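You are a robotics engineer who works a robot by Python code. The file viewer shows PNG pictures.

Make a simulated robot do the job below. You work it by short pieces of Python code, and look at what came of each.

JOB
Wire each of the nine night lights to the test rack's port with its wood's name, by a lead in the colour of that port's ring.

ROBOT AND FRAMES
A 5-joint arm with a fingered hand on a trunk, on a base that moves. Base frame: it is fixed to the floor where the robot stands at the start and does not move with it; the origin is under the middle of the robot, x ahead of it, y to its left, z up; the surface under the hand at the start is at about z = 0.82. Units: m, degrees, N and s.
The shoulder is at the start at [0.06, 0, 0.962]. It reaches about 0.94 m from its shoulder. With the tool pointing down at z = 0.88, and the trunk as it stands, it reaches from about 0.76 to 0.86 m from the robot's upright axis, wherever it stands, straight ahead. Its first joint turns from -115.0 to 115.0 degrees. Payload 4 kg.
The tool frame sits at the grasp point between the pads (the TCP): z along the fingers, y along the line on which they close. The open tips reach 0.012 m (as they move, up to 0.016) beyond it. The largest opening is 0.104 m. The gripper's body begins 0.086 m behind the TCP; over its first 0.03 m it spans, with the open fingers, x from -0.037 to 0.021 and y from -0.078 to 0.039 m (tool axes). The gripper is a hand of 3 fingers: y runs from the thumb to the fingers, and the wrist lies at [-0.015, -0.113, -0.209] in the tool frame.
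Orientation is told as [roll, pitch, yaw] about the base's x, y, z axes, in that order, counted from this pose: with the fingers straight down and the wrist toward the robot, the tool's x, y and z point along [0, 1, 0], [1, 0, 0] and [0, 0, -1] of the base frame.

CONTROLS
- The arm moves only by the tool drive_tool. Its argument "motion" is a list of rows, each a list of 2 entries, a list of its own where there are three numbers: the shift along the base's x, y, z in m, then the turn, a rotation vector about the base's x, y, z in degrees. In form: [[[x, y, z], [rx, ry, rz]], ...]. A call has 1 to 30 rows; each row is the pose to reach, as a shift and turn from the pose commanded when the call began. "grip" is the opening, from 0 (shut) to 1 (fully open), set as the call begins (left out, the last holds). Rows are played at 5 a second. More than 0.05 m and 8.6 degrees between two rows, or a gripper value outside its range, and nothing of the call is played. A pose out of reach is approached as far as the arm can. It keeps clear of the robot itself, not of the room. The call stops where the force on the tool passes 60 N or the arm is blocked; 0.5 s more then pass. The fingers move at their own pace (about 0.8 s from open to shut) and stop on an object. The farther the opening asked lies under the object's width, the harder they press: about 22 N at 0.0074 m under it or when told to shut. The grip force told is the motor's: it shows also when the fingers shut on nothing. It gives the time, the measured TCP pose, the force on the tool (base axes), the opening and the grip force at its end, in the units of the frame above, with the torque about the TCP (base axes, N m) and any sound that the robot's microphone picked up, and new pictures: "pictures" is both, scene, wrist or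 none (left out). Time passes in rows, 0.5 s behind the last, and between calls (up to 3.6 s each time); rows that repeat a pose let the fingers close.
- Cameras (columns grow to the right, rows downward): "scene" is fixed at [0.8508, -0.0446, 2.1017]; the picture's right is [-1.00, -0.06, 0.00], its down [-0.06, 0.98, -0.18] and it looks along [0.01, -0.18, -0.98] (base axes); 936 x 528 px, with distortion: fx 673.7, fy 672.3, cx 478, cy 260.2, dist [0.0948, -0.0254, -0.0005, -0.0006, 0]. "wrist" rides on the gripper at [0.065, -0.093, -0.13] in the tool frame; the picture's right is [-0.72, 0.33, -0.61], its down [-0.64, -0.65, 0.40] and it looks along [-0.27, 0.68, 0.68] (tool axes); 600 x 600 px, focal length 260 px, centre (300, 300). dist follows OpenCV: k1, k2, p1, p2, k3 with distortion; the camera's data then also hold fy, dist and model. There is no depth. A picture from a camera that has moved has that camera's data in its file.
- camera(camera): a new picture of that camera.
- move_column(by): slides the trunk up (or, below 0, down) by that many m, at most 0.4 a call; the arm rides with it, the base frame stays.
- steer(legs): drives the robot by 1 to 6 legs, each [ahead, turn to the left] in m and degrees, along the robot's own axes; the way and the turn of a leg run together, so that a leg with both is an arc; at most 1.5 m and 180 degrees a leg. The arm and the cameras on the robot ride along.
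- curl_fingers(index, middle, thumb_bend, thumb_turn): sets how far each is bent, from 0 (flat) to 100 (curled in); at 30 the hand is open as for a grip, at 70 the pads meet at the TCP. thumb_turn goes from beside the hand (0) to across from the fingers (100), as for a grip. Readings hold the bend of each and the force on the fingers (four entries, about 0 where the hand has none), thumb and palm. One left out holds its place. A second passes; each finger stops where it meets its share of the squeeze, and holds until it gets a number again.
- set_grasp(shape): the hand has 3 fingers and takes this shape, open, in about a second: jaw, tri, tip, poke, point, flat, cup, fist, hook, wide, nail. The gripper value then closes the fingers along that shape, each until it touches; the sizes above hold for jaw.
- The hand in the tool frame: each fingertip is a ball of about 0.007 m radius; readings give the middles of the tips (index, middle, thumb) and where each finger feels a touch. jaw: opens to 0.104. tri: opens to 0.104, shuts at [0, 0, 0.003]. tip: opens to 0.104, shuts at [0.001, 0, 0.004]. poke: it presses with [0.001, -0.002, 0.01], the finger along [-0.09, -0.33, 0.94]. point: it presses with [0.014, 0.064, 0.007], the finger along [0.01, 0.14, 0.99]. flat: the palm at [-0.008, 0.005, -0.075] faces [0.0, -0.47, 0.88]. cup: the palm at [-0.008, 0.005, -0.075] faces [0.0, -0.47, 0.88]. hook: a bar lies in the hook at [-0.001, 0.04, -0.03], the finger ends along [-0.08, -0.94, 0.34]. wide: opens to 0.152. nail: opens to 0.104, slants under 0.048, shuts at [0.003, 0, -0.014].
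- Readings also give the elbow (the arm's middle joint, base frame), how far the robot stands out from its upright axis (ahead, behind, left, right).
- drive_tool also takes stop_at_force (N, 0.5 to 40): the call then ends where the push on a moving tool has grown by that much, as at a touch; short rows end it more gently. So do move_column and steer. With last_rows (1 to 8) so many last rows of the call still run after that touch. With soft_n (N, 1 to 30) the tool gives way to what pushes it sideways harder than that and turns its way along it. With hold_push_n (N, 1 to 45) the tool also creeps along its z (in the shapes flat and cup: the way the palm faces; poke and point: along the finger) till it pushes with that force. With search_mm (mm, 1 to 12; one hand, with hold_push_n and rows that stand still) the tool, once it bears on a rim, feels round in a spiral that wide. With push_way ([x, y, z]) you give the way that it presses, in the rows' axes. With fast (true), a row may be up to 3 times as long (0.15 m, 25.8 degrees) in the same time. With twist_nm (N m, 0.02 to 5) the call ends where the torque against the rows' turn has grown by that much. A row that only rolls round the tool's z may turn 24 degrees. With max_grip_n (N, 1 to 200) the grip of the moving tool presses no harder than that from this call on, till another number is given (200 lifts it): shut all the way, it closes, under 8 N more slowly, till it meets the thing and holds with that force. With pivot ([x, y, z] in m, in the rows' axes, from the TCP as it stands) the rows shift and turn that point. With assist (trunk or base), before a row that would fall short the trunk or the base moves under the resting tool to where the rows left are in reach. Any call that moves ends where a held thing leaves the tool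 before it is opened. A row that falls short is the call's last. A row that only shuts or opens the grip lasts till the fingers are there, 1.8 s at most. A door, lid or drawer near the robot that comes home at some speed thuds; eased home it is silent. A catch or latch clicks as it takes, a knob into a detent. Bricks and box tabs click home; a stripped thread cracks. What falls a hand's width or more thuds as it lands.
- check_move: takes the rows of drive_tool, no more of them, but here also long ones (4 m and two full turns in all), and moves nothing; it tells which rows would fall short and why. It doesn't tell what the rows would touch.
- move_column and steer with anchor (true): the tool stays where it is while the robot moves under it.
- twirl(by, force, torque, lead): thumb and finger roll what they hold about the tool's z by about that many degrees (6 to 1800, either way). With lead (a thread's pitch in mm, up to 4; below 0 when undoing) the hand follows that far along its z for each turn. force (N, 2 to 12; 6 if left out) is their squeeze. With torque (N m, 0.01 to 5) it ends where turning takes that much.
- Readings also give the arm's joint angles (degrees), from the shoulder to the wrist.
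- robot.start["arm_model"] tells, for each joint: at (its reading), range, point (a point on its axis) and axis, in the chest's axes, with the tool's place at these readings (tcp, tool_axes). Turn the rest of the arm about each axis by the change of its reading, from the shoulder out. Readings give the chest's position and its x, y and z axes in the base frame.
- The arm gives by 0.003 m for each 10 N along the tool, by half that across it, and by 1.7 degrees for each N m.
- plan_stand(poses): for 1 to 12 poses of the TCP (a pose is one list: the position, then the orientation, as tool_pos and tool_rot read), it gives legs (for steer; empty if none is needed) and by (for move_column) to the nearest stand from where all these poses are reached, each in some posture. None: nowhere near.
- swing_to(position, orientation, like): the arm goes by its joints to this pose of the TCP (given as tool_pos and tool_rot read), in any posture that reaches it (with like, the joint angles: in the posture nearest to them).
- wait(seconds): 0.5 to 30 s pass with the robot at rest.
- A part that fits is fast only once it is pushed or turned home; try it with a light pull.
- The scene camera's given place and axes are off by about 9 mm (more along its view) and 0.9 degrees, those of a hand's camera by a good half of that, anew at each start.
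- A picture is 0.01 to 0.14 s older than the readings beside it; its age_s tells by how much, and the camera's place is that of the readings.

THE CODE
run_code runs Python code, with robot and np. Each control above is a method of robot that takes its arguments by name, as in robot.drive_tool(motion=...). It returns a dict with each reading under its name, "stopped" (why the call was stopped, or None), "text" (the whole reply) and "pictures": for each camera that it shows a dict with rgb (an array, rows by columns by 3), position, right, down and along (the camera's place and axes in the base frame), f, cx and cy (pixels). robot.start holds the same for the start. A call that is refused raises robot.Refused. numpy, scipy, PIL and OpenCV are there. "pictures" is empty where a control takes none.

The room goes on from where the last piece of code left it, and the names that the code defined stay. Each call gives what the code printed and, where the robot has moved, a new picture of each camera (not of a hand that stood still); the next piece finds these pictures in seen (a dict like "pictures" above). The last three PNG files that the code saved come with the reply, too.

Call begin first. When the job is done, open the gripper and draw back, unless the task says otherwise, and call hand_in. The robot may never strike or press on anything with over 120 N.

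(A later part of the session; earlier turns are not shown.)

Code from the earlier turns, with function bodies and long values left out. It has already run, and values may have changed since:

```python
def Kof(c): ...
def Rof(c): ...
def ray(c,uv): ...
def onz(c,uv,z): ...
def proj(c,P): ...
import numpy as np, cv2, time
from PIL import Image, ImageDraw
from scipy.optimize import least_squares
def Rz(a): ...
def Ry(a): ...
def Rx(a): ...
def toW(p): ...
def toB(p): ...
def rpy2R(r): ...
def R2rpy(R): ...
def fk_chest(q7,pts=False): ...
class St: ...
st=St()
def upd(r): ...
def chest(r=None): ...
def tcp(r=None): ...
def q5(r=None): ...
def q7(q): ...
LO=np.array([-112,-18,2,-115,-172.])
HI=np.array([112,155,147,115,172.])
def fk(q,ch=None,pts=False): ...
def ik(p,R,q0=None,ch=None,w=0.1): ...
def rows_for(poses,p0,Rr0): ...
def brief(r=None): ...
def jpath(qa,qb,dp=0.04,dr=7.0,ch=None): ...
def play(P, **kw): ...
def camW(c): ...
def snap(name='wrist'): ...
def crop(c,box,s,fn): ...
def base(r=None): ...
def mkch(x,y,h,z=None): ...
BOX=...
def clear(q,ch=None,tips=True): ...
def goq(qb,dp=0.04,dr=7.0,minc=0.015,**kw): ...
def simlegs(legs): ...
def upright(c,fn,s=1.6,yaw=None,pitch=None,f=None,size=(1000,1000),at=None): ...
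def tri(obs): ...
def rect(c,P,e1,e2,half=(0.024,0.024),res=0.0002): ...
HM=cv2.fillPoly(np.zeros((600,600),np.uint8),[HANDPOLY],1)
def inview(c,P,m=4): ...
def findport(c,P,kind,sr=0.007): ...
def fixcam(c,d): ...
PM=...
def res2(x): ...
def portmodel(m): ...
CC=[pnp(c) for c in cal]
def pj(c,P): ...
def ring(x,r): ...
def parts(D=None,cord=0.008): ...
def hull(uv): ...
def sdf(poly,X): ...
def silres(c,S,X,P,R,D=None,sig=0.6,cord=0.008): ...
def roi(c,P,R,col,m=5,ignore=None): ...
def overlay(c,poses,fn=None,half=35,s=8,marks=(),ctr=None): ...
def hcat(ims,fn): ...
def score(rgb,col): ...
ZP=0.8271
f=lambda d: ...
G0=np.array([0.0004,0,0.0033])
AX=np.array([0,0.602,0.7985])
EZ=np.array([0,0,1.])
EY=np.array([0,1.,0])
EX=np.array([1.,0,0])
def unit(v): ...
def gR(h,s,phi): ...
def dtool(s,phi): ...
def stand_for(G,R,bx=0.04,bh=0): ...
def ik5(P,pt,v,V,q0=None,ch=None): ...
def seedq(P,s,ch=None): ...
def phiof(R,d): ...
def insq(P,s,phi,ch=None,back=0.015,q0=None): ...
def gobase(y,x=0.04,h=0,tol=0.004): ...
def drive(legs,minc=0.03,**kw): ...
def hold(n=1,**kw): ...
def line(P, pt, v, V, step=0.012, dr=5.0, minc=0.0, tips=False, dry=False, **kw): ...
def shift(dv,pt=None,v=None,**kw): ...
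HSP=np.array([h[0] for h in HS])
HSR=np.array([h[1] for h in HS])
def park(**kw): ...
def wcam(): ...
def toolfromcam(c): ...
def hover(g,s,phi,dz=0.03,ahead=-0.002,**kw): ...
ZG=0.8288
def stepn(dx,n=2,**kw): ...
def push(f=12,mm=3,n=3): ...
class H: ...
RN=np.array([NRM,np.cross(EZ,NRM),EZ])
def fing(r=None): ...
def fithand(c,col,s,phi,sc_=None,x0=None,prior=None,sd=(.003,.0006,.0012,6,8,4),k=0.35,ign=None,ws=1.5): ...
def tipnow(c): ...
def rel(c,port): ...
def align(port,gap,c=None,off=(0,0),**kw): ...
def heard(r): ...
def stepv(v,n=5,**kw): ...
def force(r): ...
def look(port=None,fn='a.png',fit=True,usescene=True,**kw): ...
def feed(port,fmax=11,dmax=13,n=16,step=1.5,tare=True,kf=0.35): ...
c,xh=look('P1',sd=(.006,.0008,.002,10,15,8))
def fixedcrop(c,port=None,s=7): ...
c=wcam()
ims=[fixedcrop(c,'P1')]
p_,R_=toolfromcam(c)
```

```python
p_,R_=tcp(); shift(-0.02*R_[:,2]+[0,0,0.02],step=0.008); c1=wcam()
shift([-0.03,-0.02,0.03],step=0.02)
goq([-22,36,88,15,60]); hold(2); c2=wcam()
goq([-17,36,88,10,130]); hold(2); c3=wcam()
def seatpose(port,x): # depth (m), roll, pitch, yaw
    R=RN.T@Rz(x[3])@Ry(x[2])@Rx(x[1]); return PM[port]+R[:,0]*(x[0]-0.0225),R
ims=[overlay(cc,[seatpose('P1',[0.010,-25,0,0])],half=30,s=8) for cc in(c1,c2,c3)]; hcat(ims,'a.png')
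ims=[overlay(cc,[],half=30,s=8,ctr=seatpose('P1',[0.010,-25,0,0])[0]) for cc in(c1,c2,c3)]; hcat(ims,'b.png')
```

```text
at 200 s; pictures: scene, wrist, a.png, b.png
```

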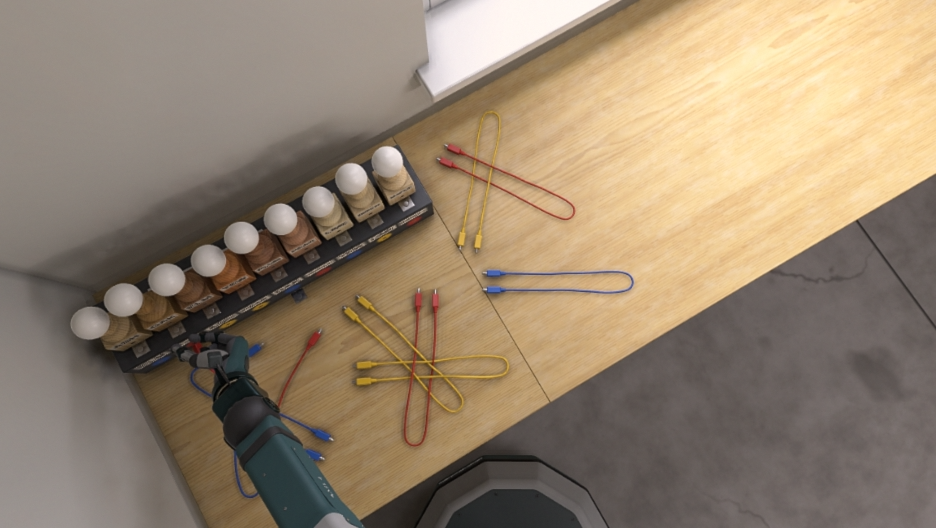

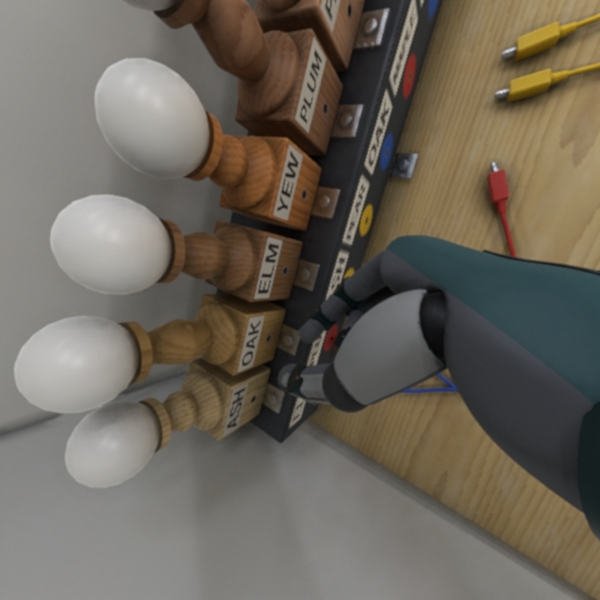

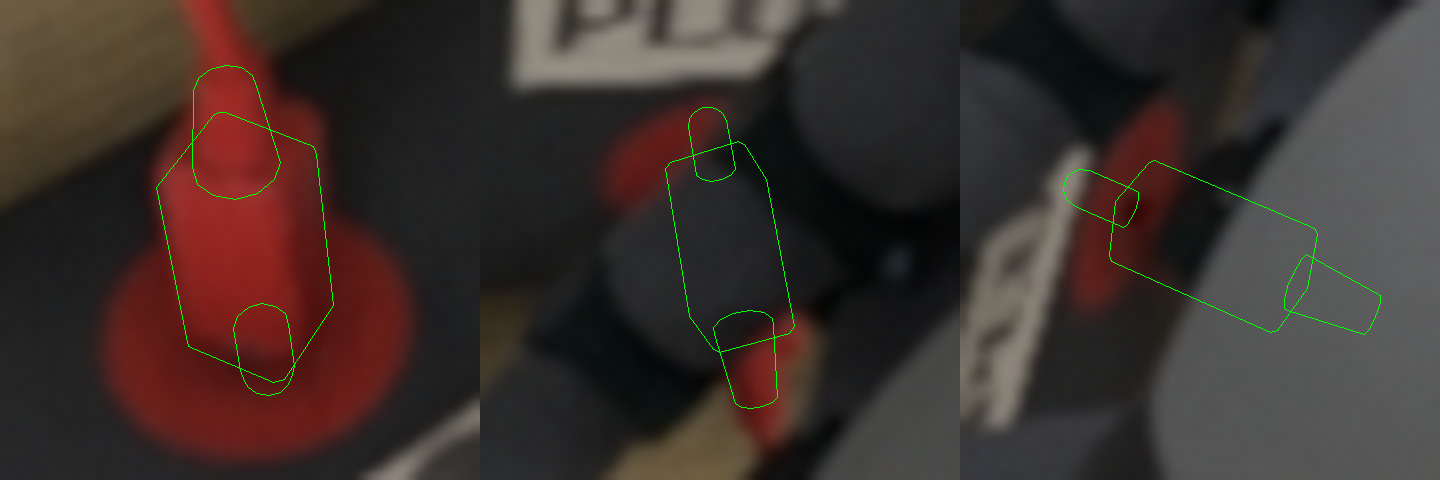

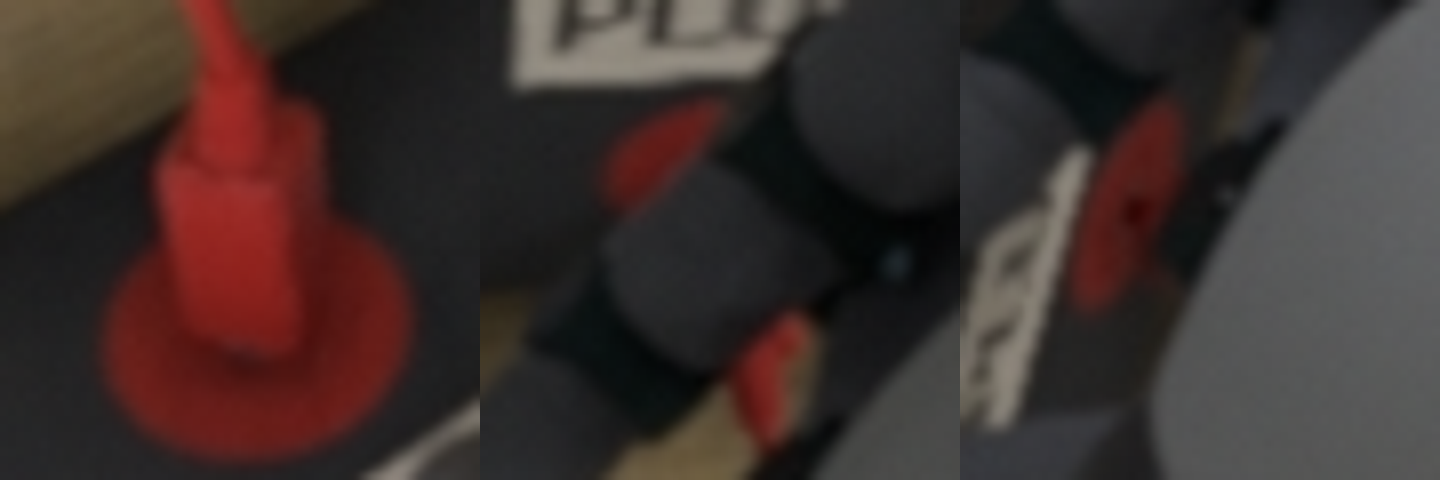

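```python
lib12=r'''
def seatpose(port,x): # depth (m), roll, pitch, yaw
    R=RN.T@Rz(x[3])@Ry(x[2])@Rx(x[1]); return PM[port]+R[:,0]*(x[0]-0.0225),R
def viewq(P,want=None,n=2500,minc=0.025,zmin=0.885,seed=0,rollw=0.00015):
    rng=np.random.default_rng(seed); ch=chest(); best=(9,None); q0=q5(); s0=seedq(P,1)
    for i in range(n):
        q=np.array([s0[0]+rng.uniform(-16,16),rng.uniform(15,60),rng.uniform(50,115),rng.uniform(-15,55),rng.uniform(-170,170)]) if i<n*0.6 or best[1] is None else best[1]+rng.normal(size=5)*[1,2,3,3,8]
        if np.any(q<LO+2) or np.any(q>HI-2): continue
        p,R=fk(q,ch); t=R.T@(P-p); Qc=Rof(CT)@(t-CT['position'])
        if Qc[2]<0.05 or p[2]<zmin: continue
        u,v=300+260*Qc[:2]/Qc[2]
        if not(60<u<540 and 60<v<540) or HMD[int(v),int(u)]: continue
        d=unit(P-(p+R@CT['position'])); cost=np.linalg.norm(Qc)+(0.5*max(0,abs(d@NRM)-0.42) if want is None else 0.3*np.linalg.norm(d-want))+rollw*abs(q[4]-q0[4])
        if cost<best[0] and clear(q,ch)[0]>minc: best=(cost,q)
    return best[1]
HMD=cv2.dilate(HM,np.ones((81,81),np.uint8))
'''
open('/workdir/lib12.py','w').write(lib12); exec(lib12)
q=viewq(PM['P1']-0.012*NRM); print(q,fk(q)[0],clear(q))
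goq(q); hold(2); c2=wcam()
hcat([overlay(c2,[seatpose('P1',[0.010,25,0,0])],half=36,s=8),overlay(c2,[],half=36,s=8,ctr=seatpose('P1',[0.010,25,0,0])[0])],'a.png')
```

```text
[-21.087   48.156   63.0414  77.1827 111.2804] [0.6706 1.0433 0.8886] (0.0464, 'bench', 31)
at 203 s; pictures: scene, wrist, a.png
```

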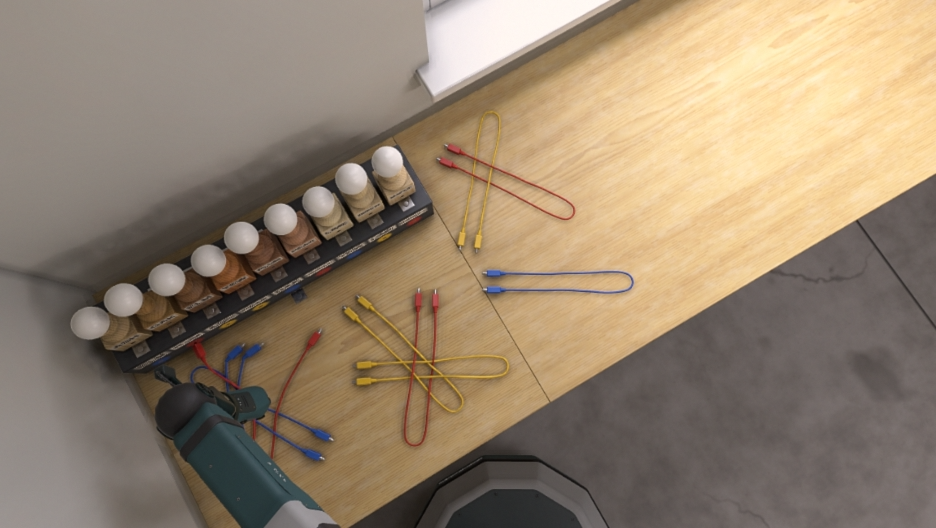

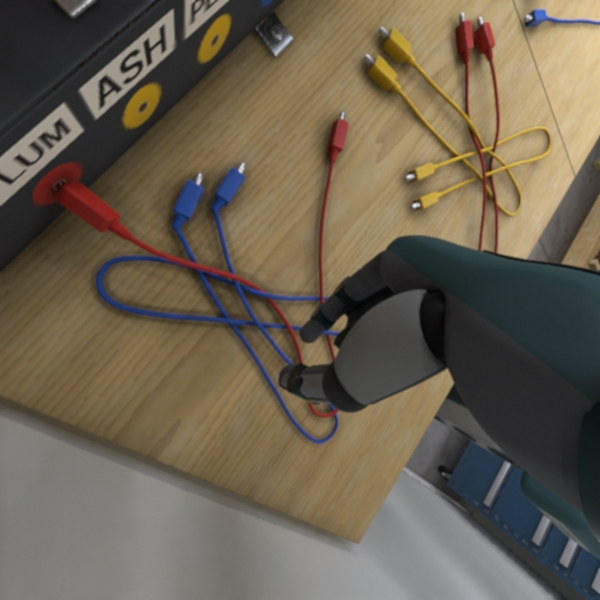

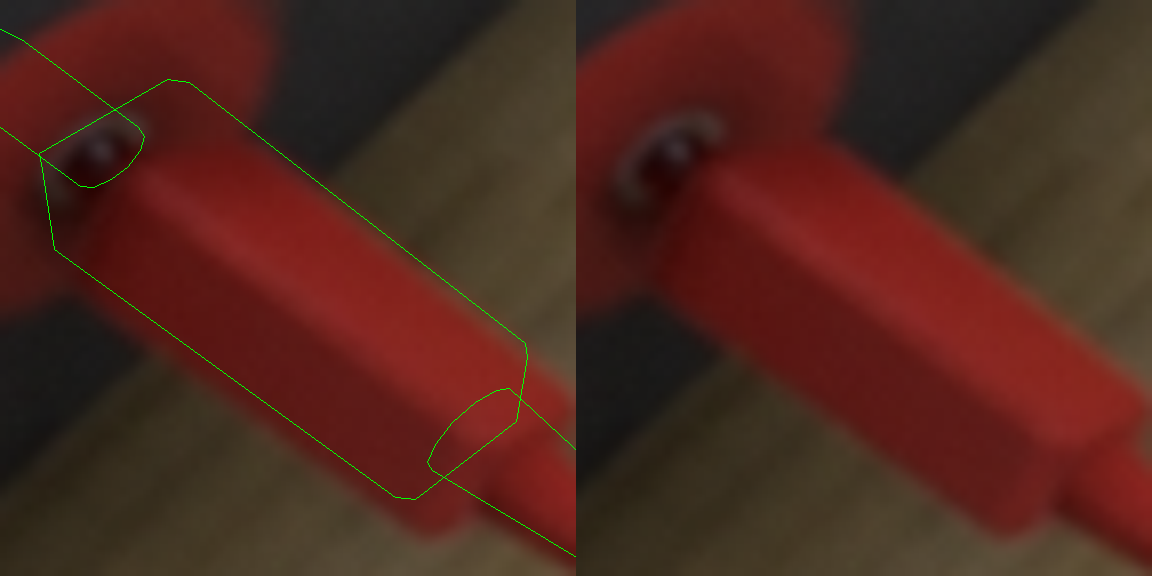

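```python
lib13=r'''
def fitseat(cs,port,col,x0=(0.008,0,0,0),ign=True,k=0.3):
    if isinstance(cs,dict): cs=[cs]
    x=np.array(x0,float); sc=np.array([.001,5,3,3]); xp=np.r_[x[:2],0,0]
    for sg,m in((1.5,7),(0.9,4),(0.6,3)):
        D=[]
        for c in cs:
            X,S=roi(c,*seatpose(port,x),col,m=m,ignore=(HM if 'dist' not in c and ign else None))
            rr=0.0175 if port[0]=='P' else 0.001
            if len(X):
                kk=sdf(hull(pj(c,PM[port]+ring(0,rr)@RN)),X)>0; D.append((c,X[kk],S[kk]))
        f=lambda y: np.concatenate([silres(c,S,X,*seatpose(port,y*sc),sig=sg,cord=0.004) for c,X,S in D]+[(y*sc-xp)/[.01,40,3,3]*k])
        r=least_squares(f,x/sc,loss='soft_l1',f_scale=0.3,max_nfev=25); x=r.x*sc
    return x,float(r.fun[:-4].std())
'''
open('/workdir/lib13.py','w').write(lib13); exec(lib13)
for r0 in(-25,25):
    xs_,e=fitseat([c1,c2],'P1','r',(0.007,r0,0,0)); print(xs_,e)
xs_,e=fitseat([c1,c2],'P1','r',(0.007,-25,0,0))
hcat([overlay(cc,[seatpose('P1',xs_)],half=36,s=7) for cc in(c1,c2)],'a.png')
q,e=insq(PM['P1'],-1,35,back=0.02); R=fk(q)[1]; print(q,np.degrees(np.arcsin(R[2,1])))
```

```text
[  0.0065 -35.1013  -2.1356  -1.7746] 0.13369106637764186
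[ 0.0065 54.8695 -2.1362 -1.7747] 0.13366878621234293
[-22.8089  56.6772  56.8994  36.8263 -87.952 ] -30.619152745239592
at 203 s; pictures: a.png
```

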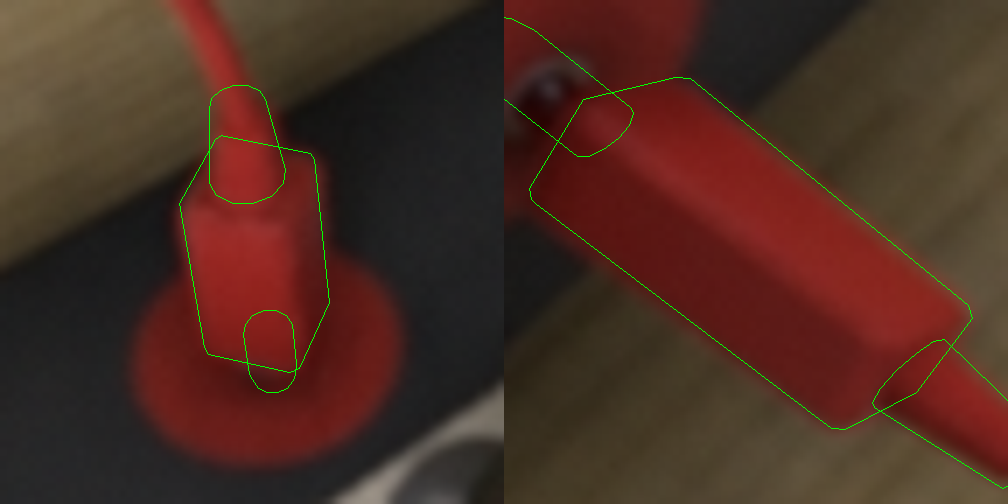

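```python
lib14=r'''
def regrip(port,xs,s,phi,a=0.004):
    P,Rp=seatpose(port,xs); G=P-a*Rp[:,0]; v=dtool(s,phi)
    q,e=ik5(G,G0,v,NRM,seedq(G,s)); R=fk(q)[1]; print('regrip q',q.round(0),round(e,4),'roll',round(np.degrees(np.arcsin(R[2,1]))*-s,0))
    up=gR(0,s,phi).T@EZ; back=R@(0.8*up-0.3*v)
    qa,_=ik5(G+0.06*back,G0,v,NRM,q); goq(qa); line(G+0.02*back,G0,v,NRM,step=0.02)
    for dd in(0.006,0,0):
        c=wcam(); p_,R_=toolfromcam(c); p,R=tcp(); line(p+R@G0+(G+dd*back-(p_+R_@G0)),G0,v,NRM,step=0.006,minc=-0.002)
    c=wcam(); p_,R_=toolfromcam(c); print('err',(RN@(p_+R_@G0-G)*1000).round(1)); fing()
    Rn=gR(0,s,phi).T; H.s=s;H.phi=phi; H.x=np.r_[Rn.T@(R_.T@(P-p_)-G0),0,0,0]
'''
open('/workdir/lib14.py','w').write(lib14); exec(lib14)
regrip('P1',xs_,-1,35); H.F0=force(hold(9)); print(H.F0,showx(H.x))
hold(5,grip=0); fing()
c=feed('P1',fmax=15,dmax=15,n=12,tare=False); fing()
fixedcrop(c,'P1').save('a.png')
```

```text
regrip q [-23.  57.  57.  37. -88.] 0.0 roll -31.0
err [-0.2 -0.2 -0.2]
  w 0.023 g 0.1 ff 0.0 0.1 tips [0.0013, 0.0176, 0.0041] [-0.0002, -0.0175, 0.0025] touch None F [0.  0.4 0.4]
[-0.1732  0.1735 -0.34  ] a,l,u [ 4.2 -0.2  0.4] r,p,y [0. 0. 0.]
  w 0.0062 g 21.6 ff 19.9 21.1 tips [0.002, 0.0101, 0.0035] [-0.0009, -0.0116, 0.0035] touch [[0.0014, 0.0048, 0.0046], None, [0.0003, -0.0058, 0.0028]] F [ 0.4 -0.6  0.5]
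   [ 7.6  0.4 -0.8] F [-2.2 -1.   1. ] g 21.9  
   [ 7.8  0.6 -0.5] F [-4.4  0.1  0.6] g 22.2  
   [ 8.2  0.6 -0.5] F [-6.5  0.5  0.3] g 21.9  
   [ 9.2  1.7 -0.2] F [-9.   0.7  0.4] g 22.6  
   [ 9.4  1.9 -0. ] F [-9.9  0.5 -0. ] g 21.6  
   [12.1  2.3  0.1] F [-8.8 -0.2 -0.3] g 21.9 {'heard': 'snap'} 
   [12.6  1.9 -0.1] F [-10.3  -0.4   0.1] g 22.0  
   [13.2  1.6 -0.6] F [-13.3  -1.5  -0. ] g 22.4  
   [13.4  1.2 -0.5] F [-15.5  -0.9  -0. ] g 21.2  
  w 0.0075 g 21.2 ff 23.4 23.5 tips [0.0011, 0.0101, 0.0042] [0.0013, -0.0104, 0.0021] touch [[0.0021, 0.0065, 0.0045], None, [0.0021, -0.0057, 0.0035]] F [-15.7  -0.5  -0.4]
at 228 s; pictures: scene, wrist, a.png
```

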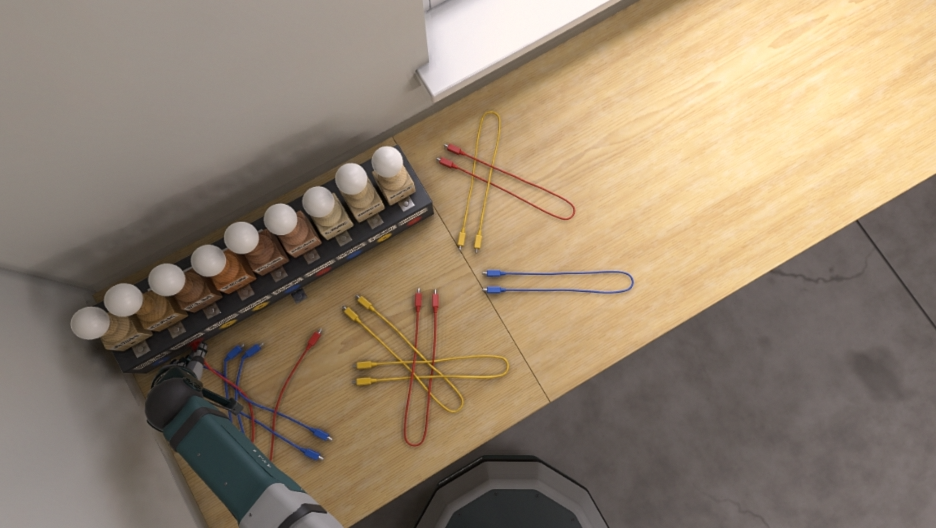

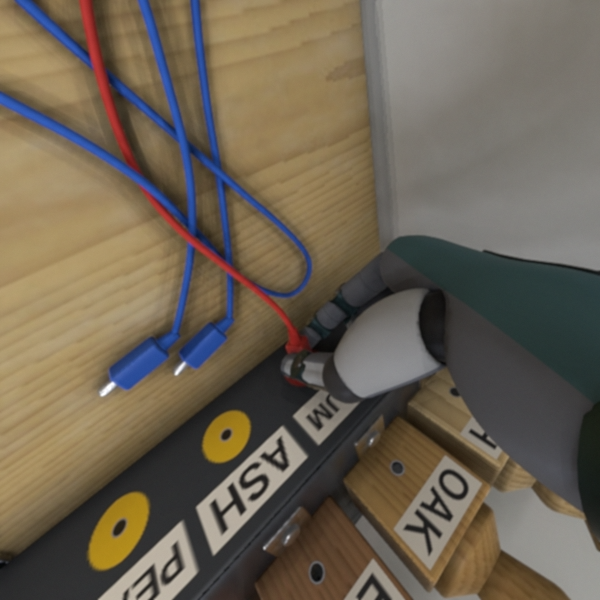

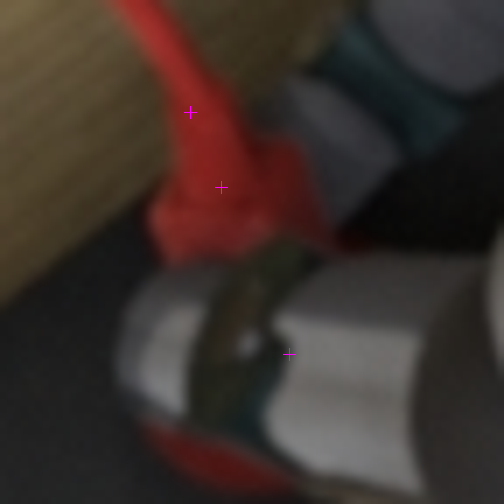

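```python
lib15=r'''
def release(port,pull=True):
    F=force(st.r)-H.F0
    for k in range(8):
        if F[0]>-1.5: break
        r=stepv([max(F[0]*0.45,-3.5),*np.clip(F[1:]*0.3,-.6,.6)],4); F=force(r)-H.F0
    if pull:
        for k in range(3):
            if F[0]>1.5: break
            r=stepv([-1.0,0,0],4); F=force(r)-H.F0
        print('light pull',F.round(1),heard(r) if k else '')
    r=hold(3,grip=0.19); 
    if heard(r): print(heard(r))
    p,R=tcp(); back=R@(0.8*gR(0,H.s,H.phi).T@EZ-0.3*dtool(H.s,H.phi))
    shift(0.018*back,v=dtool(H.s,H.phi),step=0.006,minc=-0.004,stop_at_force=6); shift(unit(back+EZ-0.5*NRM)*0.03,v=dtool(H.s,H.phi),step=0.015,minc=-0.004)
    return wcam()
def check(port,col,cs=(),roll=0,fn='a.png'):
    q=viewq(PM[port]-0.012*NRM,zmin=0.885 if port[0]=='P' else 0.96); goq(q); hold(2); c=wcam()
    x,e=min((fitseat(list(cs)+[c],port,col,(0.009,r0,0,0)) for r0 in(roll,roll+45)),key=lambda t:t[1])
    print(port,'depth %.1f roll %.0f pitch %.1f yaw %.1f'%(x[0]*1000,*x[1:]),round(e,3))
    hcat([overlay(c,[seatpose(port,x)],half=40,s=5),overlay(c,[],half=40,s=5,ctr=seatpose(port,x)[0])],fn); return x
'''
open('/workdir/lib15.py','w').write(lib15); exec(lib15)
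c1=release('P1'); check('P1','r',[c1],-33)
goq([20,15,105,25,0]); L=survey('b.png',Y=(0.45,1.2))
```

```text
light pull [ 1.5 -1.5  0. ] {}
Traceback (most recent call last):
  File "code39", line 25, in <module>
    c1=release('P1'); check('P1','r',[c1],-33)
                      ~~~~~^^^^^^^^^^^^^^^^^^^
Exception: clearance (0.0082, 'side', 0)
at 235 s; pictures: scene, wrist
```

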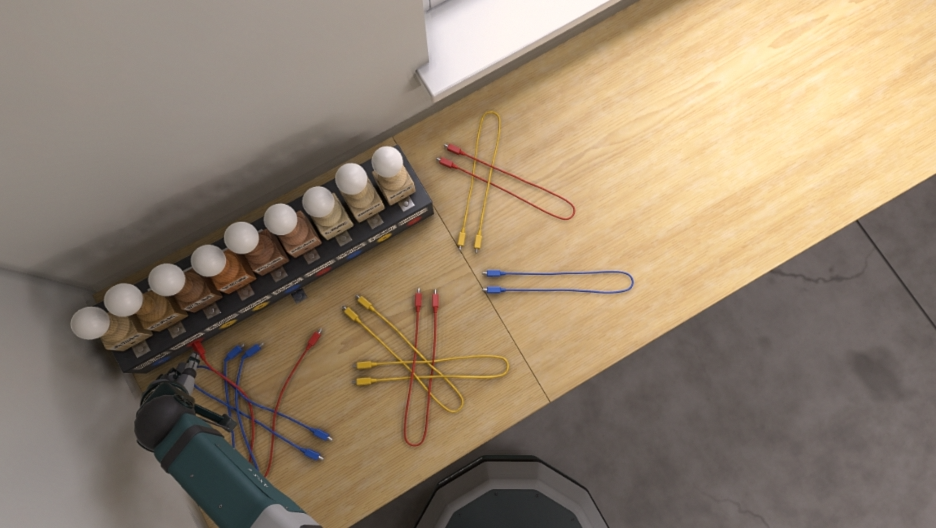

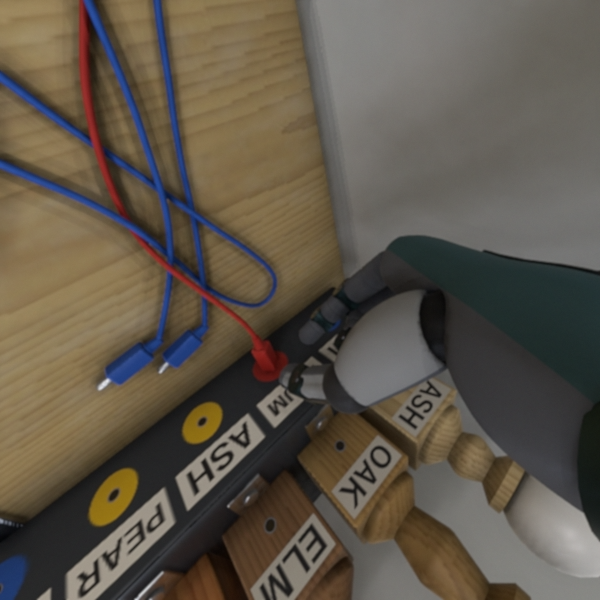

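```python
lib16=r'''
def pathc(qa,qb): return min(clear(qa+(qb-qa)*k/16) for k in range(1,17))
def lowest(qa,qb):
    return min(fk(qa+(qb-qa)*k/12)[0][2] for k in range(13))
def route(qb,minc=0.02,**kw):
    qa=q5(); qb=np.array(qb,float); need=min(minc,clear(qa)[0]-0.001,clear(qb)[0]-0.001); zneed=min(fk(qa)[0][2],fk(qb)[0][2])-0.004
    if pathc(qa,qb)[0]>=need and lowest(qa,qb)>=zneed: return goq(qb,minc=need,**kw)
    for dq1 in(0,8,16,28):
        for up in(6,12,20):
            a=qa+[dq1,-up,0,0,0]; b=qb+[dq1,-up,0,0,0]
            if min(pathc(qa,a)[0],pathc(a,b)[0],pathc(b,qb)[0])>=need and lowest(a,b)>=zneed:
                return play(jpath(qa,a)+jpath(a,b)[1:]+jpath(b,qb)[1:],**kw)
    raise Exception('no route')
def check(port,col,cs=(),roll=0,fn='a.png'):
    q=viewq(PM[port]-0.012*NRM,zmin=0.89 if port[0]=='P' else 0.97); route(q); hold(2); c=wcam()
    x,e=min((fitseat(list(cs)+[c],port,col,(0.009,r0,0,0)) for r0 in(roll,roll+45)),key=lambda t:t[1])
    print(port,'depth %.1f roll %.0f pitch %.1f yaw %.1f'%(x[0]*1000,*x[1:]),round(e,3))
    hcat([overlay(c,[seatpose(port,x)],half=40,s=5),overlay(c,[],half=40,s=5,ctr=seatpose(port,x)[0])],fn); return x
def away(az=-35):
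    # hand high and to the right, out of the scene camera's view of the leads
    return route([base()[2]-az,5,108,25,q5()[4]])
'''
open('/workdir/lib16.py','w').write(lib16); exec(lib16)
check('P1','r',[c1],-33)
away(); L=survey('b.png',Y=(0.45,1.2))
```

```text
Traceback (most recent call last):
  File "code40", line 25, in <module>
    check('P1','r',[c1],-33)
    ~~~~~^^^^^^^^^^^^^^^^^^^
Exception: no route
at 235 s; pictures: none, as the robot has not moved
```

```python
q=viewq(PM['P1']-0.012*NRM,zmin=0.89); qa=q5(); print(qa,q,clear(qa),clear(q),fk(qa)[0],fk(q)[0])
for dq1 in (8,16):
  for up in (6,12):
    a=qa+[dq1,-up,0,0,0]; b=q+[dq1,-up,0,0,0]; print(pathc(qa,a),pathc(a,b),pathc(b,q),lowest(a,b))
```

```text
[-24.1  52.2  58.7  39.1 -86.6] [-21.6687  46.2629  68.5593  50.6588 117.2228] (0.0169, 'rack', 31) (0.0482, 'bench', 31) [0.7945 1.0634 0.8934] [0.7446 1.0742 0.8911]
(0.001, 'rack', 31) (0.0214, 'lights', 31) (0.0429, 'rack', 31) 0.950903991112146
(0.0067, 'rack', 31) (0.019, 'lights', 31) (0.0482, 'bench', 31) 1.0241627735140966
(-0.0074, 'rack', 31) (0.0044, 'lights', 12) (0.0295, 'rack', 31) 0.9509241410871353
(-0.006, 'lights', 31) (0.0028, 'lights', 31) (0.043, 'rack', 31) 1.0241830201484492
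at 235 s; pictures: none, as the robot has not moved
```

```python
lib17=r'''
def qshift(q,dv,ch=None):
    ch=ch or chest(); P=fk(q,ch)[0]+np.array(dv); s=q[1]+q[2]+q[3]
    mk=lambda y: np.array([y[0],y[1],y[2],s-y[1]-y[2],q[4]])
    r=least_squares(lambda y: fk(mk(y),ch)[0]-P,np.clip(q[:3],[-111,-17,16],[111,154,146]),bounds=([-112,-18,15,],[112,155,147])); return mk(r.x)
def route(qb,minc=0.02,**kw):
    qa=q5(); qb=np.array(qb,float); need=min(minc,clear(qa)[0]-0.001,clear(qb)[0]-0.001); zneed=min(fk(qa)[0][2],fk(qb)[0][2])-0.004
    if pathc(qa,qb)[0]>=need and lowest(qa,qb)>=zneed: return goq(qb,minc=need,**kw)
    for dy in(0,-0.05,-0.1,-0.18):
        for dx,up in((-0.03,0.03),(-0.06,0.07),(-0.1,0.12)):
            a=qshift(qa,[dx,dy,up]); b=qshift(qb,[dx,dy,up])
            if min(pathc(qa,a)[0],pathc(a,b)[0],pathc(b,qb)[0])>=need and lowest(a,b)>=zneed:
                return play(jpath(qa,a)+jpath(a,b)[1:]+jpath(b,qb)[1:],**kw)
    raise Exception('no route')
'''
open('/workdir/lib17.py','w').write(lib17); exec(lib17)
check('P1','r',[c1],-33)
away(); L=survey('b.png',Y=(0.45,1.2))
```

```text
P1 depth 9.5 roll -42 pitch -1.2 yaw 1.3 0.135
0 r 0.7304 0.8718 -64 0.91 | 1 r 0.6934 0.6704 -33 0.87 | 2 r 0.8991 0.4862 35 0.77 | 3 r 0.9150 0.4590 34 0.72 | 4 r 0.6750 0.6441 -31 0.71 | 5 r 0.8237 1.0567 -0 0.67 | 6 y 0.6395 0.8152 64 0.91 | 7 y 0.7402 0.7593 21 0.9 | 8 y 0.7345 0.7914 18 0.89 | 9 y 0.6145 0.8306 63 0.88 | 10 b 0.7695 0.9764 -82 0.91 | 11 b 0.7836 1.0053 -76 0.91 | 12 b 0.5729 0.9418 -148 0.9 | 13 b 0.5514 0.9718 -146 0.89 | 14 b 0.6646 0.5212 59 0.86 | 15 b 0.6374 0.5378 59 0.86 |
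at 248 s; pictures: scene, wrist, a.png, b.png
```

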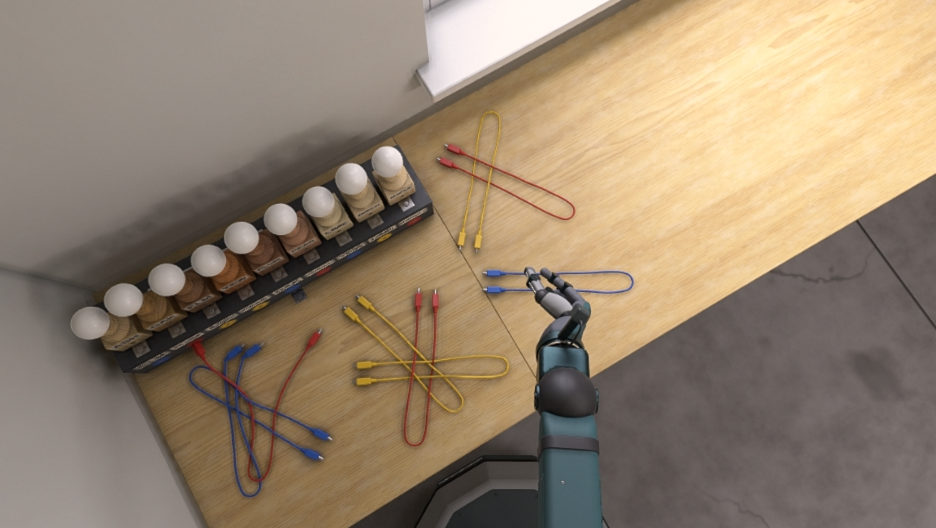

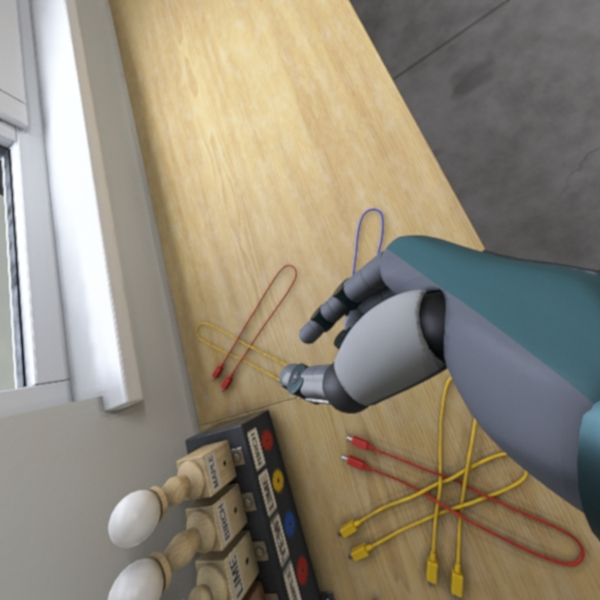

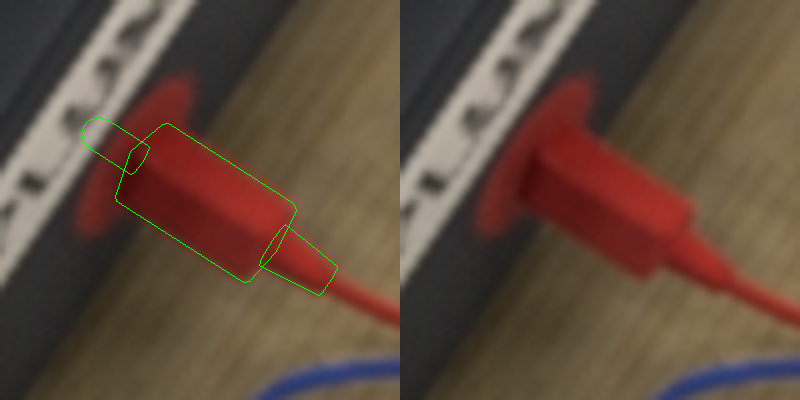

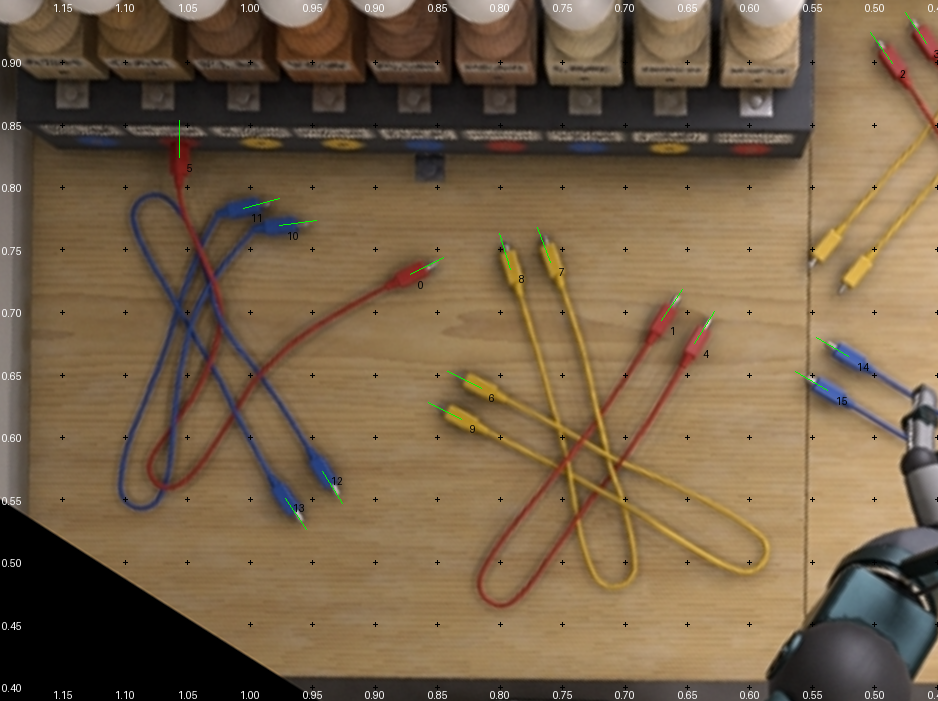

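```python
def wallgap(q,ch):
    p,R=fk(q,ch); P=p+HSP@R.T; i=(P[:,1]+HSR).argmax(); return round(P[i,1]+HSR[i],4),int(i)
for port in('P0','L0'):
  for s,phi,y in((-1,35,0.8),(-1,42,0.8),(-1,42,0.72),(-1,48,0.72),(-1,48,0.65),(-1,55,0.62),(1,35,0.81),(1,42,0.81)):
    ch=mkch(0.05,y,10,1.02); q,e=insq(PM[port],s,phi,ch,back=0.013); R=fk(q,ch)[1]
    print(port,s,phi,y,q.round(0),'e %.4f roll %.0f'%(e,np.degrees(np.arcsin(-R[2,1]))),wallgap(q,ch),clear(q,ch,False))
ims=[]
for cc in (CC[2],CC[8],CC[9],CC[10]):
    mk=[[0.9,y,1.0] for y in(1.17,1.18,1.19)]
    ims.append(upright(cc,None,at=[1.0,1.18,0.98],f=700,size=(330,500)))
Image.fromarray(np.hstack([i['rgb'] for i in ims])).save('a.png'); VV=ims
```

```text
P0 -1 35 0.8 [-16.  62.  46.  41. -83.] e 0.0000 roll 28 (np.float64(1.1883), 4) (-0.0133, 'side', 4)
P0 -1 42 0.8 [-16.  57.  58.  28. -87.] e 0.0000 roll 27 (np.float64(1.1845), 4) (-0.0095, 'side', 4)
P0 -1 42 0.72 [-21.  65.  43.  33. -80.] e 0.0000 roll 23 (np.float64(1.1793), 13) (-0.0043, 'side', 13)
P0 -1 48 0.72 [-21.  61.  53.  21. -83.] e 0.0000 roll 21 (np.float64(1.1764), 13) (-0.0014, 'side', 13)
P0 -1 48 0.65 [-25.  70.  36.  27. -78.] e 0.0000 roll 17 (np.float64(1.1718), 13) (0.0032, 'side', 13)
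P0 -1 55 0.62 [-26.  70.  42.  13. -78.] e 0.0000 roll 12 (np.float64(1.1655), 13) (0.0095, 'side', 13)
P0 1 35 0.81 [-11.  53.  68.  29. 138.] e 0.0000 roll 55 (np.float64(1.1213), 14) (0.0041, 'rack', 10)
P0 1 42 0.81 [-12.  51.  75.  19. 145.] e 0.0000 roll 61 (np.float64(1.1199), 14) (0.0058, 'rack', 10)
L0 -1 35 0.8 [-15.  73.  15.  60. -84.] e 0.0030 roll 28 (np.float64(1.1874), 4) (-0.0124, 'side', 4)
L0 -1 42 0.8 [-15.  62.  38.  44. -88.] e 0.0000 roll 28 (np.float64(1.185), 4) (-0.01, 'side', 4)
L0 -1 42 0.72 [-20.  74.  15.  49. -81.] e 0.0045 roll 22 (np.float64(1.1779), 13) (-0.0029, 'side', 13)
L0 -1 48 0.72 [-20.  67.  31.  39. -85.] e 0.0000 roll 23 (np.float64(1.1771), 13) (-0.0021, 'side', 13)
L0 -1 48 0.65 [-24.  76.  15.  37. -77.] e 0.0071 roll 14 (np.float64(1.1689), 13) (0.0061, 'side', 13)
L0 -1 55 0.62 [-25.  78.  15.  30. -78.] e 0.0035 roll 11 (np.float64(1.1649), 13) (0.0101, 'side', 13)
L0 1 35 0.81 [-10.  55.  53.  43. 137.] e 0.0000 roll 54 (np.float64(1.1212), 14) (0.0008, 'rack', 10)
L0 1 42 0.81 [-11.  51.  62.  31. 144.] e 0.0000 roll 60 (np.float64(1.1198), 14) (-0.003, 'rack', 9)
at 248 s; pictures: a.png
```

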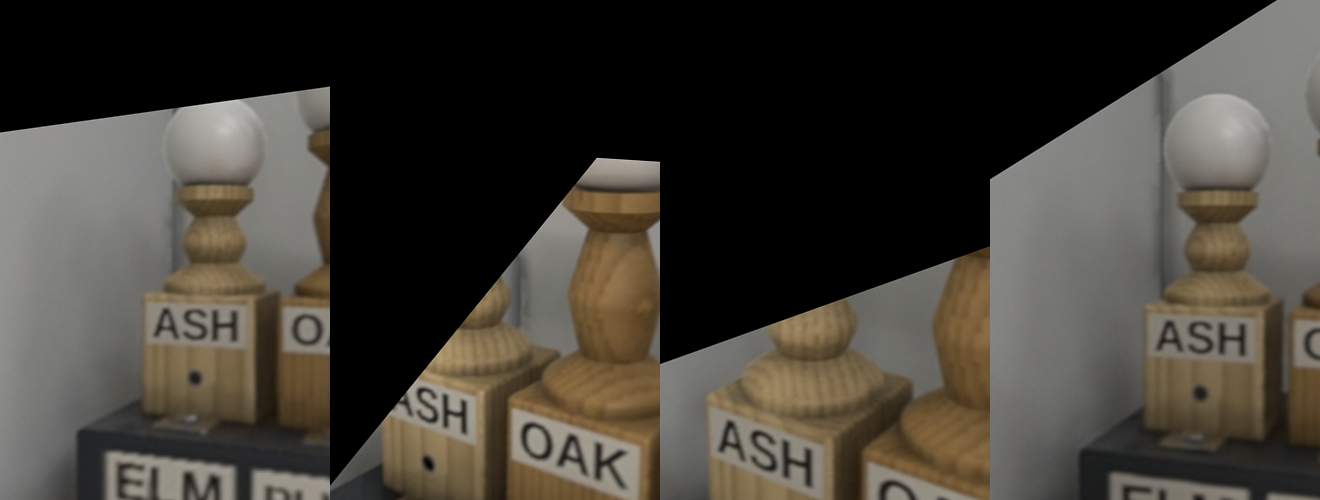

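```python
A=[];b=[]
for v,uv in((VV[0],(172,240)),(VV[1],(519-330,280)),(VV[3],(1162-990,200))):
    d=ray(v,uv)[0]; n=unit([-d[1],d[0]]); A.append(n); b.append(n@v['position'][:2])
X=np.linalg.lstsq(np.array(A),np.array(b),rcond=None); print(X[0],np.array(A)@X[0]-b)
print(onz(c2,[(0,397),(358,541)],0.8208))
```

```text
[1.0372 1.1884] [-0.0007  0.0001  0.0006]
[[0.7885 1.1777 0.8208]
 [0.4181 1.1788 0.8208]]
at 248 s; pictures: none, as the robot has not moved
```

```python
lib18=r'''
BOX['side']=([-3,1.186,0],[3,2,3]); BOX['back']=([1.02,-3,0],[2,3,3]); BOX['sill']=([0.94,-1,0.93],[1.1,0.54,1.0])
def graspq(G,h,s,ch=None):
    R=gR(h,s,30); best=None
    for phi in(35,0,-35):
        R=gR(h,s,phi); q0=seedq(G,s,ch); q0[4]=s*(50 if phi>0 else 0 if phi==0 else -45)
        q,e=ik5(G,G0,EY,R[:,1],q0,ch); Rq=fk(q,ch)[1]
        if e<0.0003 and Rq[2,2]<-0.3: return q,phiof(Rq,Rz(h)@EX)
    return None,None
def options(g,s,ys=None,bx=0.04,bh=0,z=None):
    G=np.r_[g[:2],ZG]
    for y in ys if ys is not None else [None]:
        ch=chest() if y is None else mkch(bx,y,bh,z); q,phi=graspq(G,g[2],s,ch)
        print(y,None if q is None else (q.round(0),round(phi,1),clear(q,ch,False)))
def hover(g,s,dz=0.03,a=0.003,skew=0,grip=0.19):
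    d=Rz(g[2])@EX; G=np.r_[g[:2],ZG+dz]-a*d; q,phi=graspq(G,g[2]+skew,s)
    if q is None: raise Exception('no reach')
    Y=gR(g[2]+skew,s,0)[:,1]; qh,e=ik5(G+[0,0,0.04],G0,EY,Y,q)
    route(qh,grip=grip); line(G,G0,EY,Y,step=0.02); hold(2)
    H.s=s; H.g=np.array(g,float); H.a=a; H.skew=skew; H.phi=phi
    print('hover',q.round(0),'phi %.1f'%phi)
def refit(col,fn='a.png'):
    c=wcam(); g,e=fitflat(c,col,H.g,ign=HM if False else None); H.col=col
    print('refit',g.round(4),'d',((g-H.g)*[1000,1000,1]).round(1),round(e,3),len(c['ob']))
    p_,R_=toolfromcam(c); H.off=p_-tcp()[0]; H.g2=g
    G=np.r_[g[:2],ZG]-H.a*(Rz(g[2])@EX); Y=gR(g[2]+H.skew,H.s,0)[:,1]
    if fn: overlay(c,[(np.r_[g[:2],ZP],Rz(g[2]))],fn,half=45,s=5,marks=[G+0.017*Y,G-0.017*Y])
    return g
def descend(g,slide=0):
    d=Rz(g[2])@EX; Y=gR(g[2]+H.skew,H.s,0)[:,1]; G=np.r_[g[:2],ZG]-H.a*d
    line(G+slide*d+[0,0,0.014]-H.off,G0,EY,Y,step=0.016)
    c=wcam(); off=0.5*(toolfromcam(c)[0]-tcp()[0])+0.5*H.off
    r=line(G+slide*d+[0,0,0.003]-off,G0,EY,Y,step=0.004,stop_at_force=3)
    if slide: r=line(G+[0,0,0.003]-off,G0,EY,Y,step=0.004,stop_at_force=3)
    for k in range(9):
        r=hold(1) if k==0 else stepv([0,0,-0.8],2)
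        if max(r['finger forces'])>0.5: break
    c=wcam(); p_,R_=toolfromcam(c); Gn=p_+R_@G0; e=Gn-G
    print('down k',k,'err along,left,up',(np.array([e@d,e@np.cross(EZ,d),e[2]])*1000).round(1),r['finger forces'])
    H.phi=phiof(R_,Rz(g[2]+H.skew)@EX); H.x=np.array([H.a-e@d,0,ZP-Gn[2],0,0,0]); return e[2]
def grab(lift=0.03):
    hold(3,grip=0,max_grip_n=6); hold(2,grip=0,max_grip_n=14); shift([0,0,0.008],step=0.004); hold(2,grip=0,max_grip_n=200)
    r=shift([0,0,lift-0.008],step=0.008); fing(); return r['width']>0.005
def pick(g,col,s,dz=0.03,a=0.003,skew=0,slide=0,lift=0.03,w=0.5,fn='b.png'):
    hover(g,s,dz,a,skew); g2=refit(col); dd=g2-H.g
    if np.linalg.norm(dd[:2])>0.004 or abs(dd[2])>9: print('refit differs: look first'); return False
    if descend(H.g+w*dd,slide)>0.0018: print('stopped high: look first'); return False
    ok=grab(lift); H.xp=H.x.copy()
    if ok: c,xh=look(None,fn=fn,prior=H.xp); H.x=xh
    return ok
def placeq(P,h,ch=None):
    tp,dv=tipof(H.x,H.s,H.phi); pt=inhand(H.x,H.s,H.phi)[0]; out=[]
    for q0 in(q5(),seedq(P,H.s,ch),seedq(P,0,ch)):
        q,e=ik5(np.array(P,float),pt,dv,Rz(h)@EX,q0,ch); R=fk(q,ch)[1]
        if e<0.0003 and (R@AX)[2]<0: return q,np.degrees(np.arcsin(-R[2,1]))
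    return None,None
def carry(P,h,step=0.012,fmax=4,**kw):
    tp,dv=tipof(H.x,H.s,H.phi); pt=inhand(H.x,H.s,H.phi)[0]; p,R=tcp(); d0=R@dv; h0=np.degrees(np.arctan2(d0[1],d0[0])); P0=p+R@pt
    n=max(1,int(np.ceil(abs(h-h0)/50)))
    for k in range(1,n+1):
        r=line(P0+(np.array(P)-P0)*k/n,pt,dv,Rz(h0+(h-h0)*k/n)@EX,step=step,**kw)
        if r['stopped']: break
    F=toW(r['ft_force']); print('carried F',F.round(1),'w',r['width'],heard(r) or ''); return r
def setdown(grip=0.2):
    p,R=tcp(); dv=tipof(H.x,H.s,H.phi)[1]; T=p+np.array(st.r['fingertips'])[[0,2]]@R.T; dz=T[:,2].min()-0.8305
    shift([0,0,-dz],v=dv,step=0.006,stop_at_force=3,minc=-0.003)
    hold(3,grip=grip); shift([0,0,0.04],v=dv,step=0.013,minc=-0.003)
'''
open('/workdir/lib18.py','w').write(lib18); exec(lib18)
g=L[0][1]; options(g,-1)
pick(g,'r',-1)
for P,h in(([0.5,0.86,0.86],-60),([0.5,0.86,0.86],-30),([0.5,0.86,0.86],-10)): print(h,placeq(P,h))
```

```text
None (array([ -7.,  38.,  98.,   4., -26.]), np.float64(16.4), (0.015, 'bench', 10))
hover [ -7.  35.  98.   8. -26.] phi 16.2
refit [  0.7304   0.8712 -63.5905] d [-0.  -0.6  0.2] 0.109 11
down k 4 err along,left,up [ 0.6 -0.2  0.9] [1.6, 0.0, 0.0, 0.0, 0.0, 0.1]
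  w 0.0046 g 10.6 ff 10.7 10.7 tips [0.0022, 0.0094, 0.0043] [0.0001, -0.0137, 0.0032] touch [[0.0022, 0.0039, 0.0037], None, [0.0008, -0.0082, 0.0028]] F [-0.9 -0.3  0.8]
-60 (array([ -9.2892,   5.024 , 142.0394,  -4.1735, -28.282 ]), np.float64(3.1899613650497685))
-30 (array([-12.0895,  11.2242, 128.3085,  22.9595, -58.3219]), np.float64(26.607807793426))
-10 (array([-13.4128,  11.6761, 127.8105,  26.2485, -77.7193]), np.float64(32.788481454565826))
at 263 s; pictures: scene, wrist, a.png
```

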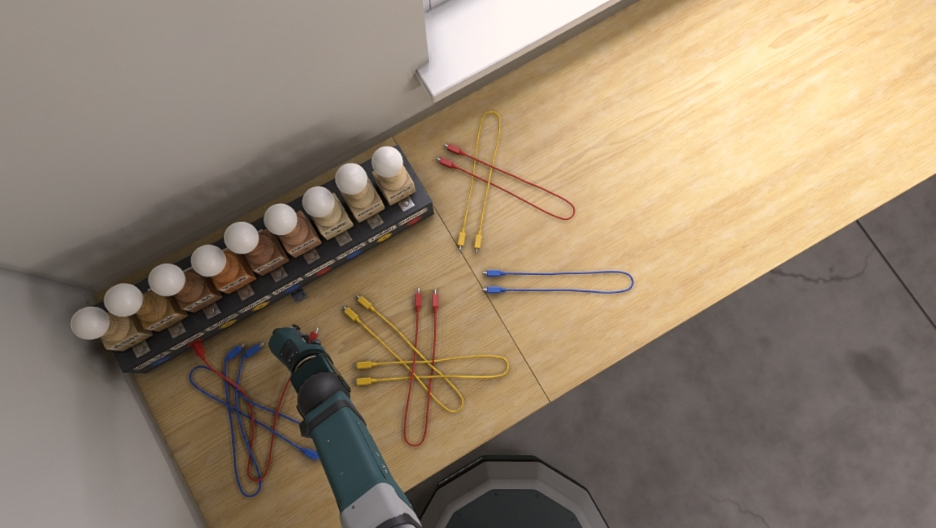

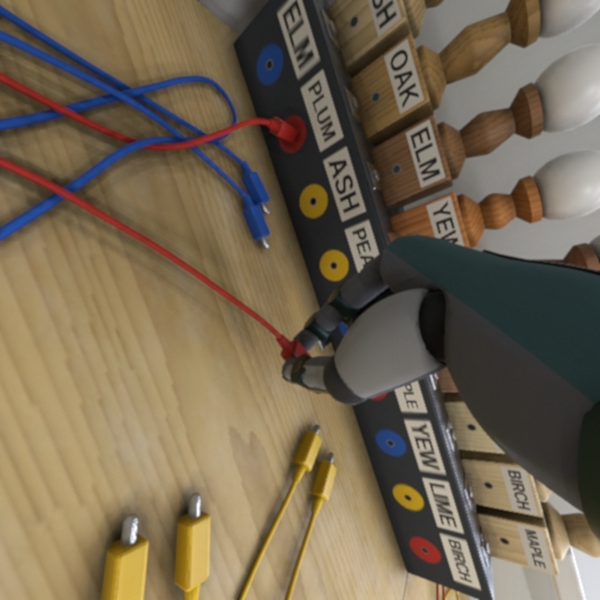

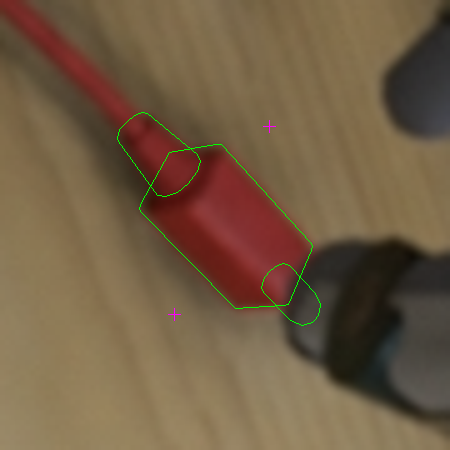

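```python
lib19=r'''
def gap(r=None):
    T=(r or st.r)['fingertips']; return T[0][1]-T[2][1]-0.014
def grab(lift=0.03):
    hold(3,grip=0,max_grip_n=6); hold(2,grip=0,max_grip_n=14); shift([0,0,0.008],step=0.004); hold(2,grip=0,max_grip_n=200)
    r=shift([0,0,lift-0.008],step=0.008); fing(); return gap()>0.004
'''
open('/workdir/lib19.py','w').write(lib19); exec(lib19)
H.xp=H.x.copy(); c,xh=look(None,fn='b.png',prior=H.xp,sd=(.003,.002,.0012,8,8,4)); H.x=xh
carry([0.68,0.88,0.88],-55)
upd(robot.move_column(by=0.05))
print(placeq([0.475,0.84,0.84],-45))
carry([0.56,0.86,0.90],-50); carry([0.48,0.84,0.87],-45)
setdown(); away(); L=survey('c.png',Y=(0.7,1.2))
```

```text
a,l,u [ 1.9 -2.6 -2.2] r,p,y [-2.1  6.5  8.4] 0.123
carried F [-0.3  0.4 -0.3] w 0.0042 
(None, None)
carried F [ 0.1  0.9 -0.1] w 0.0042 
Traceback (most recent call last):
  File "code46", line 14, in <module>
    carry([0.56,0.86,0.90],-50); carry([0.48,0.84,0.87],-45)
                                 ~~~~~^^^^^^^^^^^^^^^^^^^^^^
Exception: line: no reach at 1.00, e 0.0022
at 269 s; pictures: scene, wrist, b.png
```

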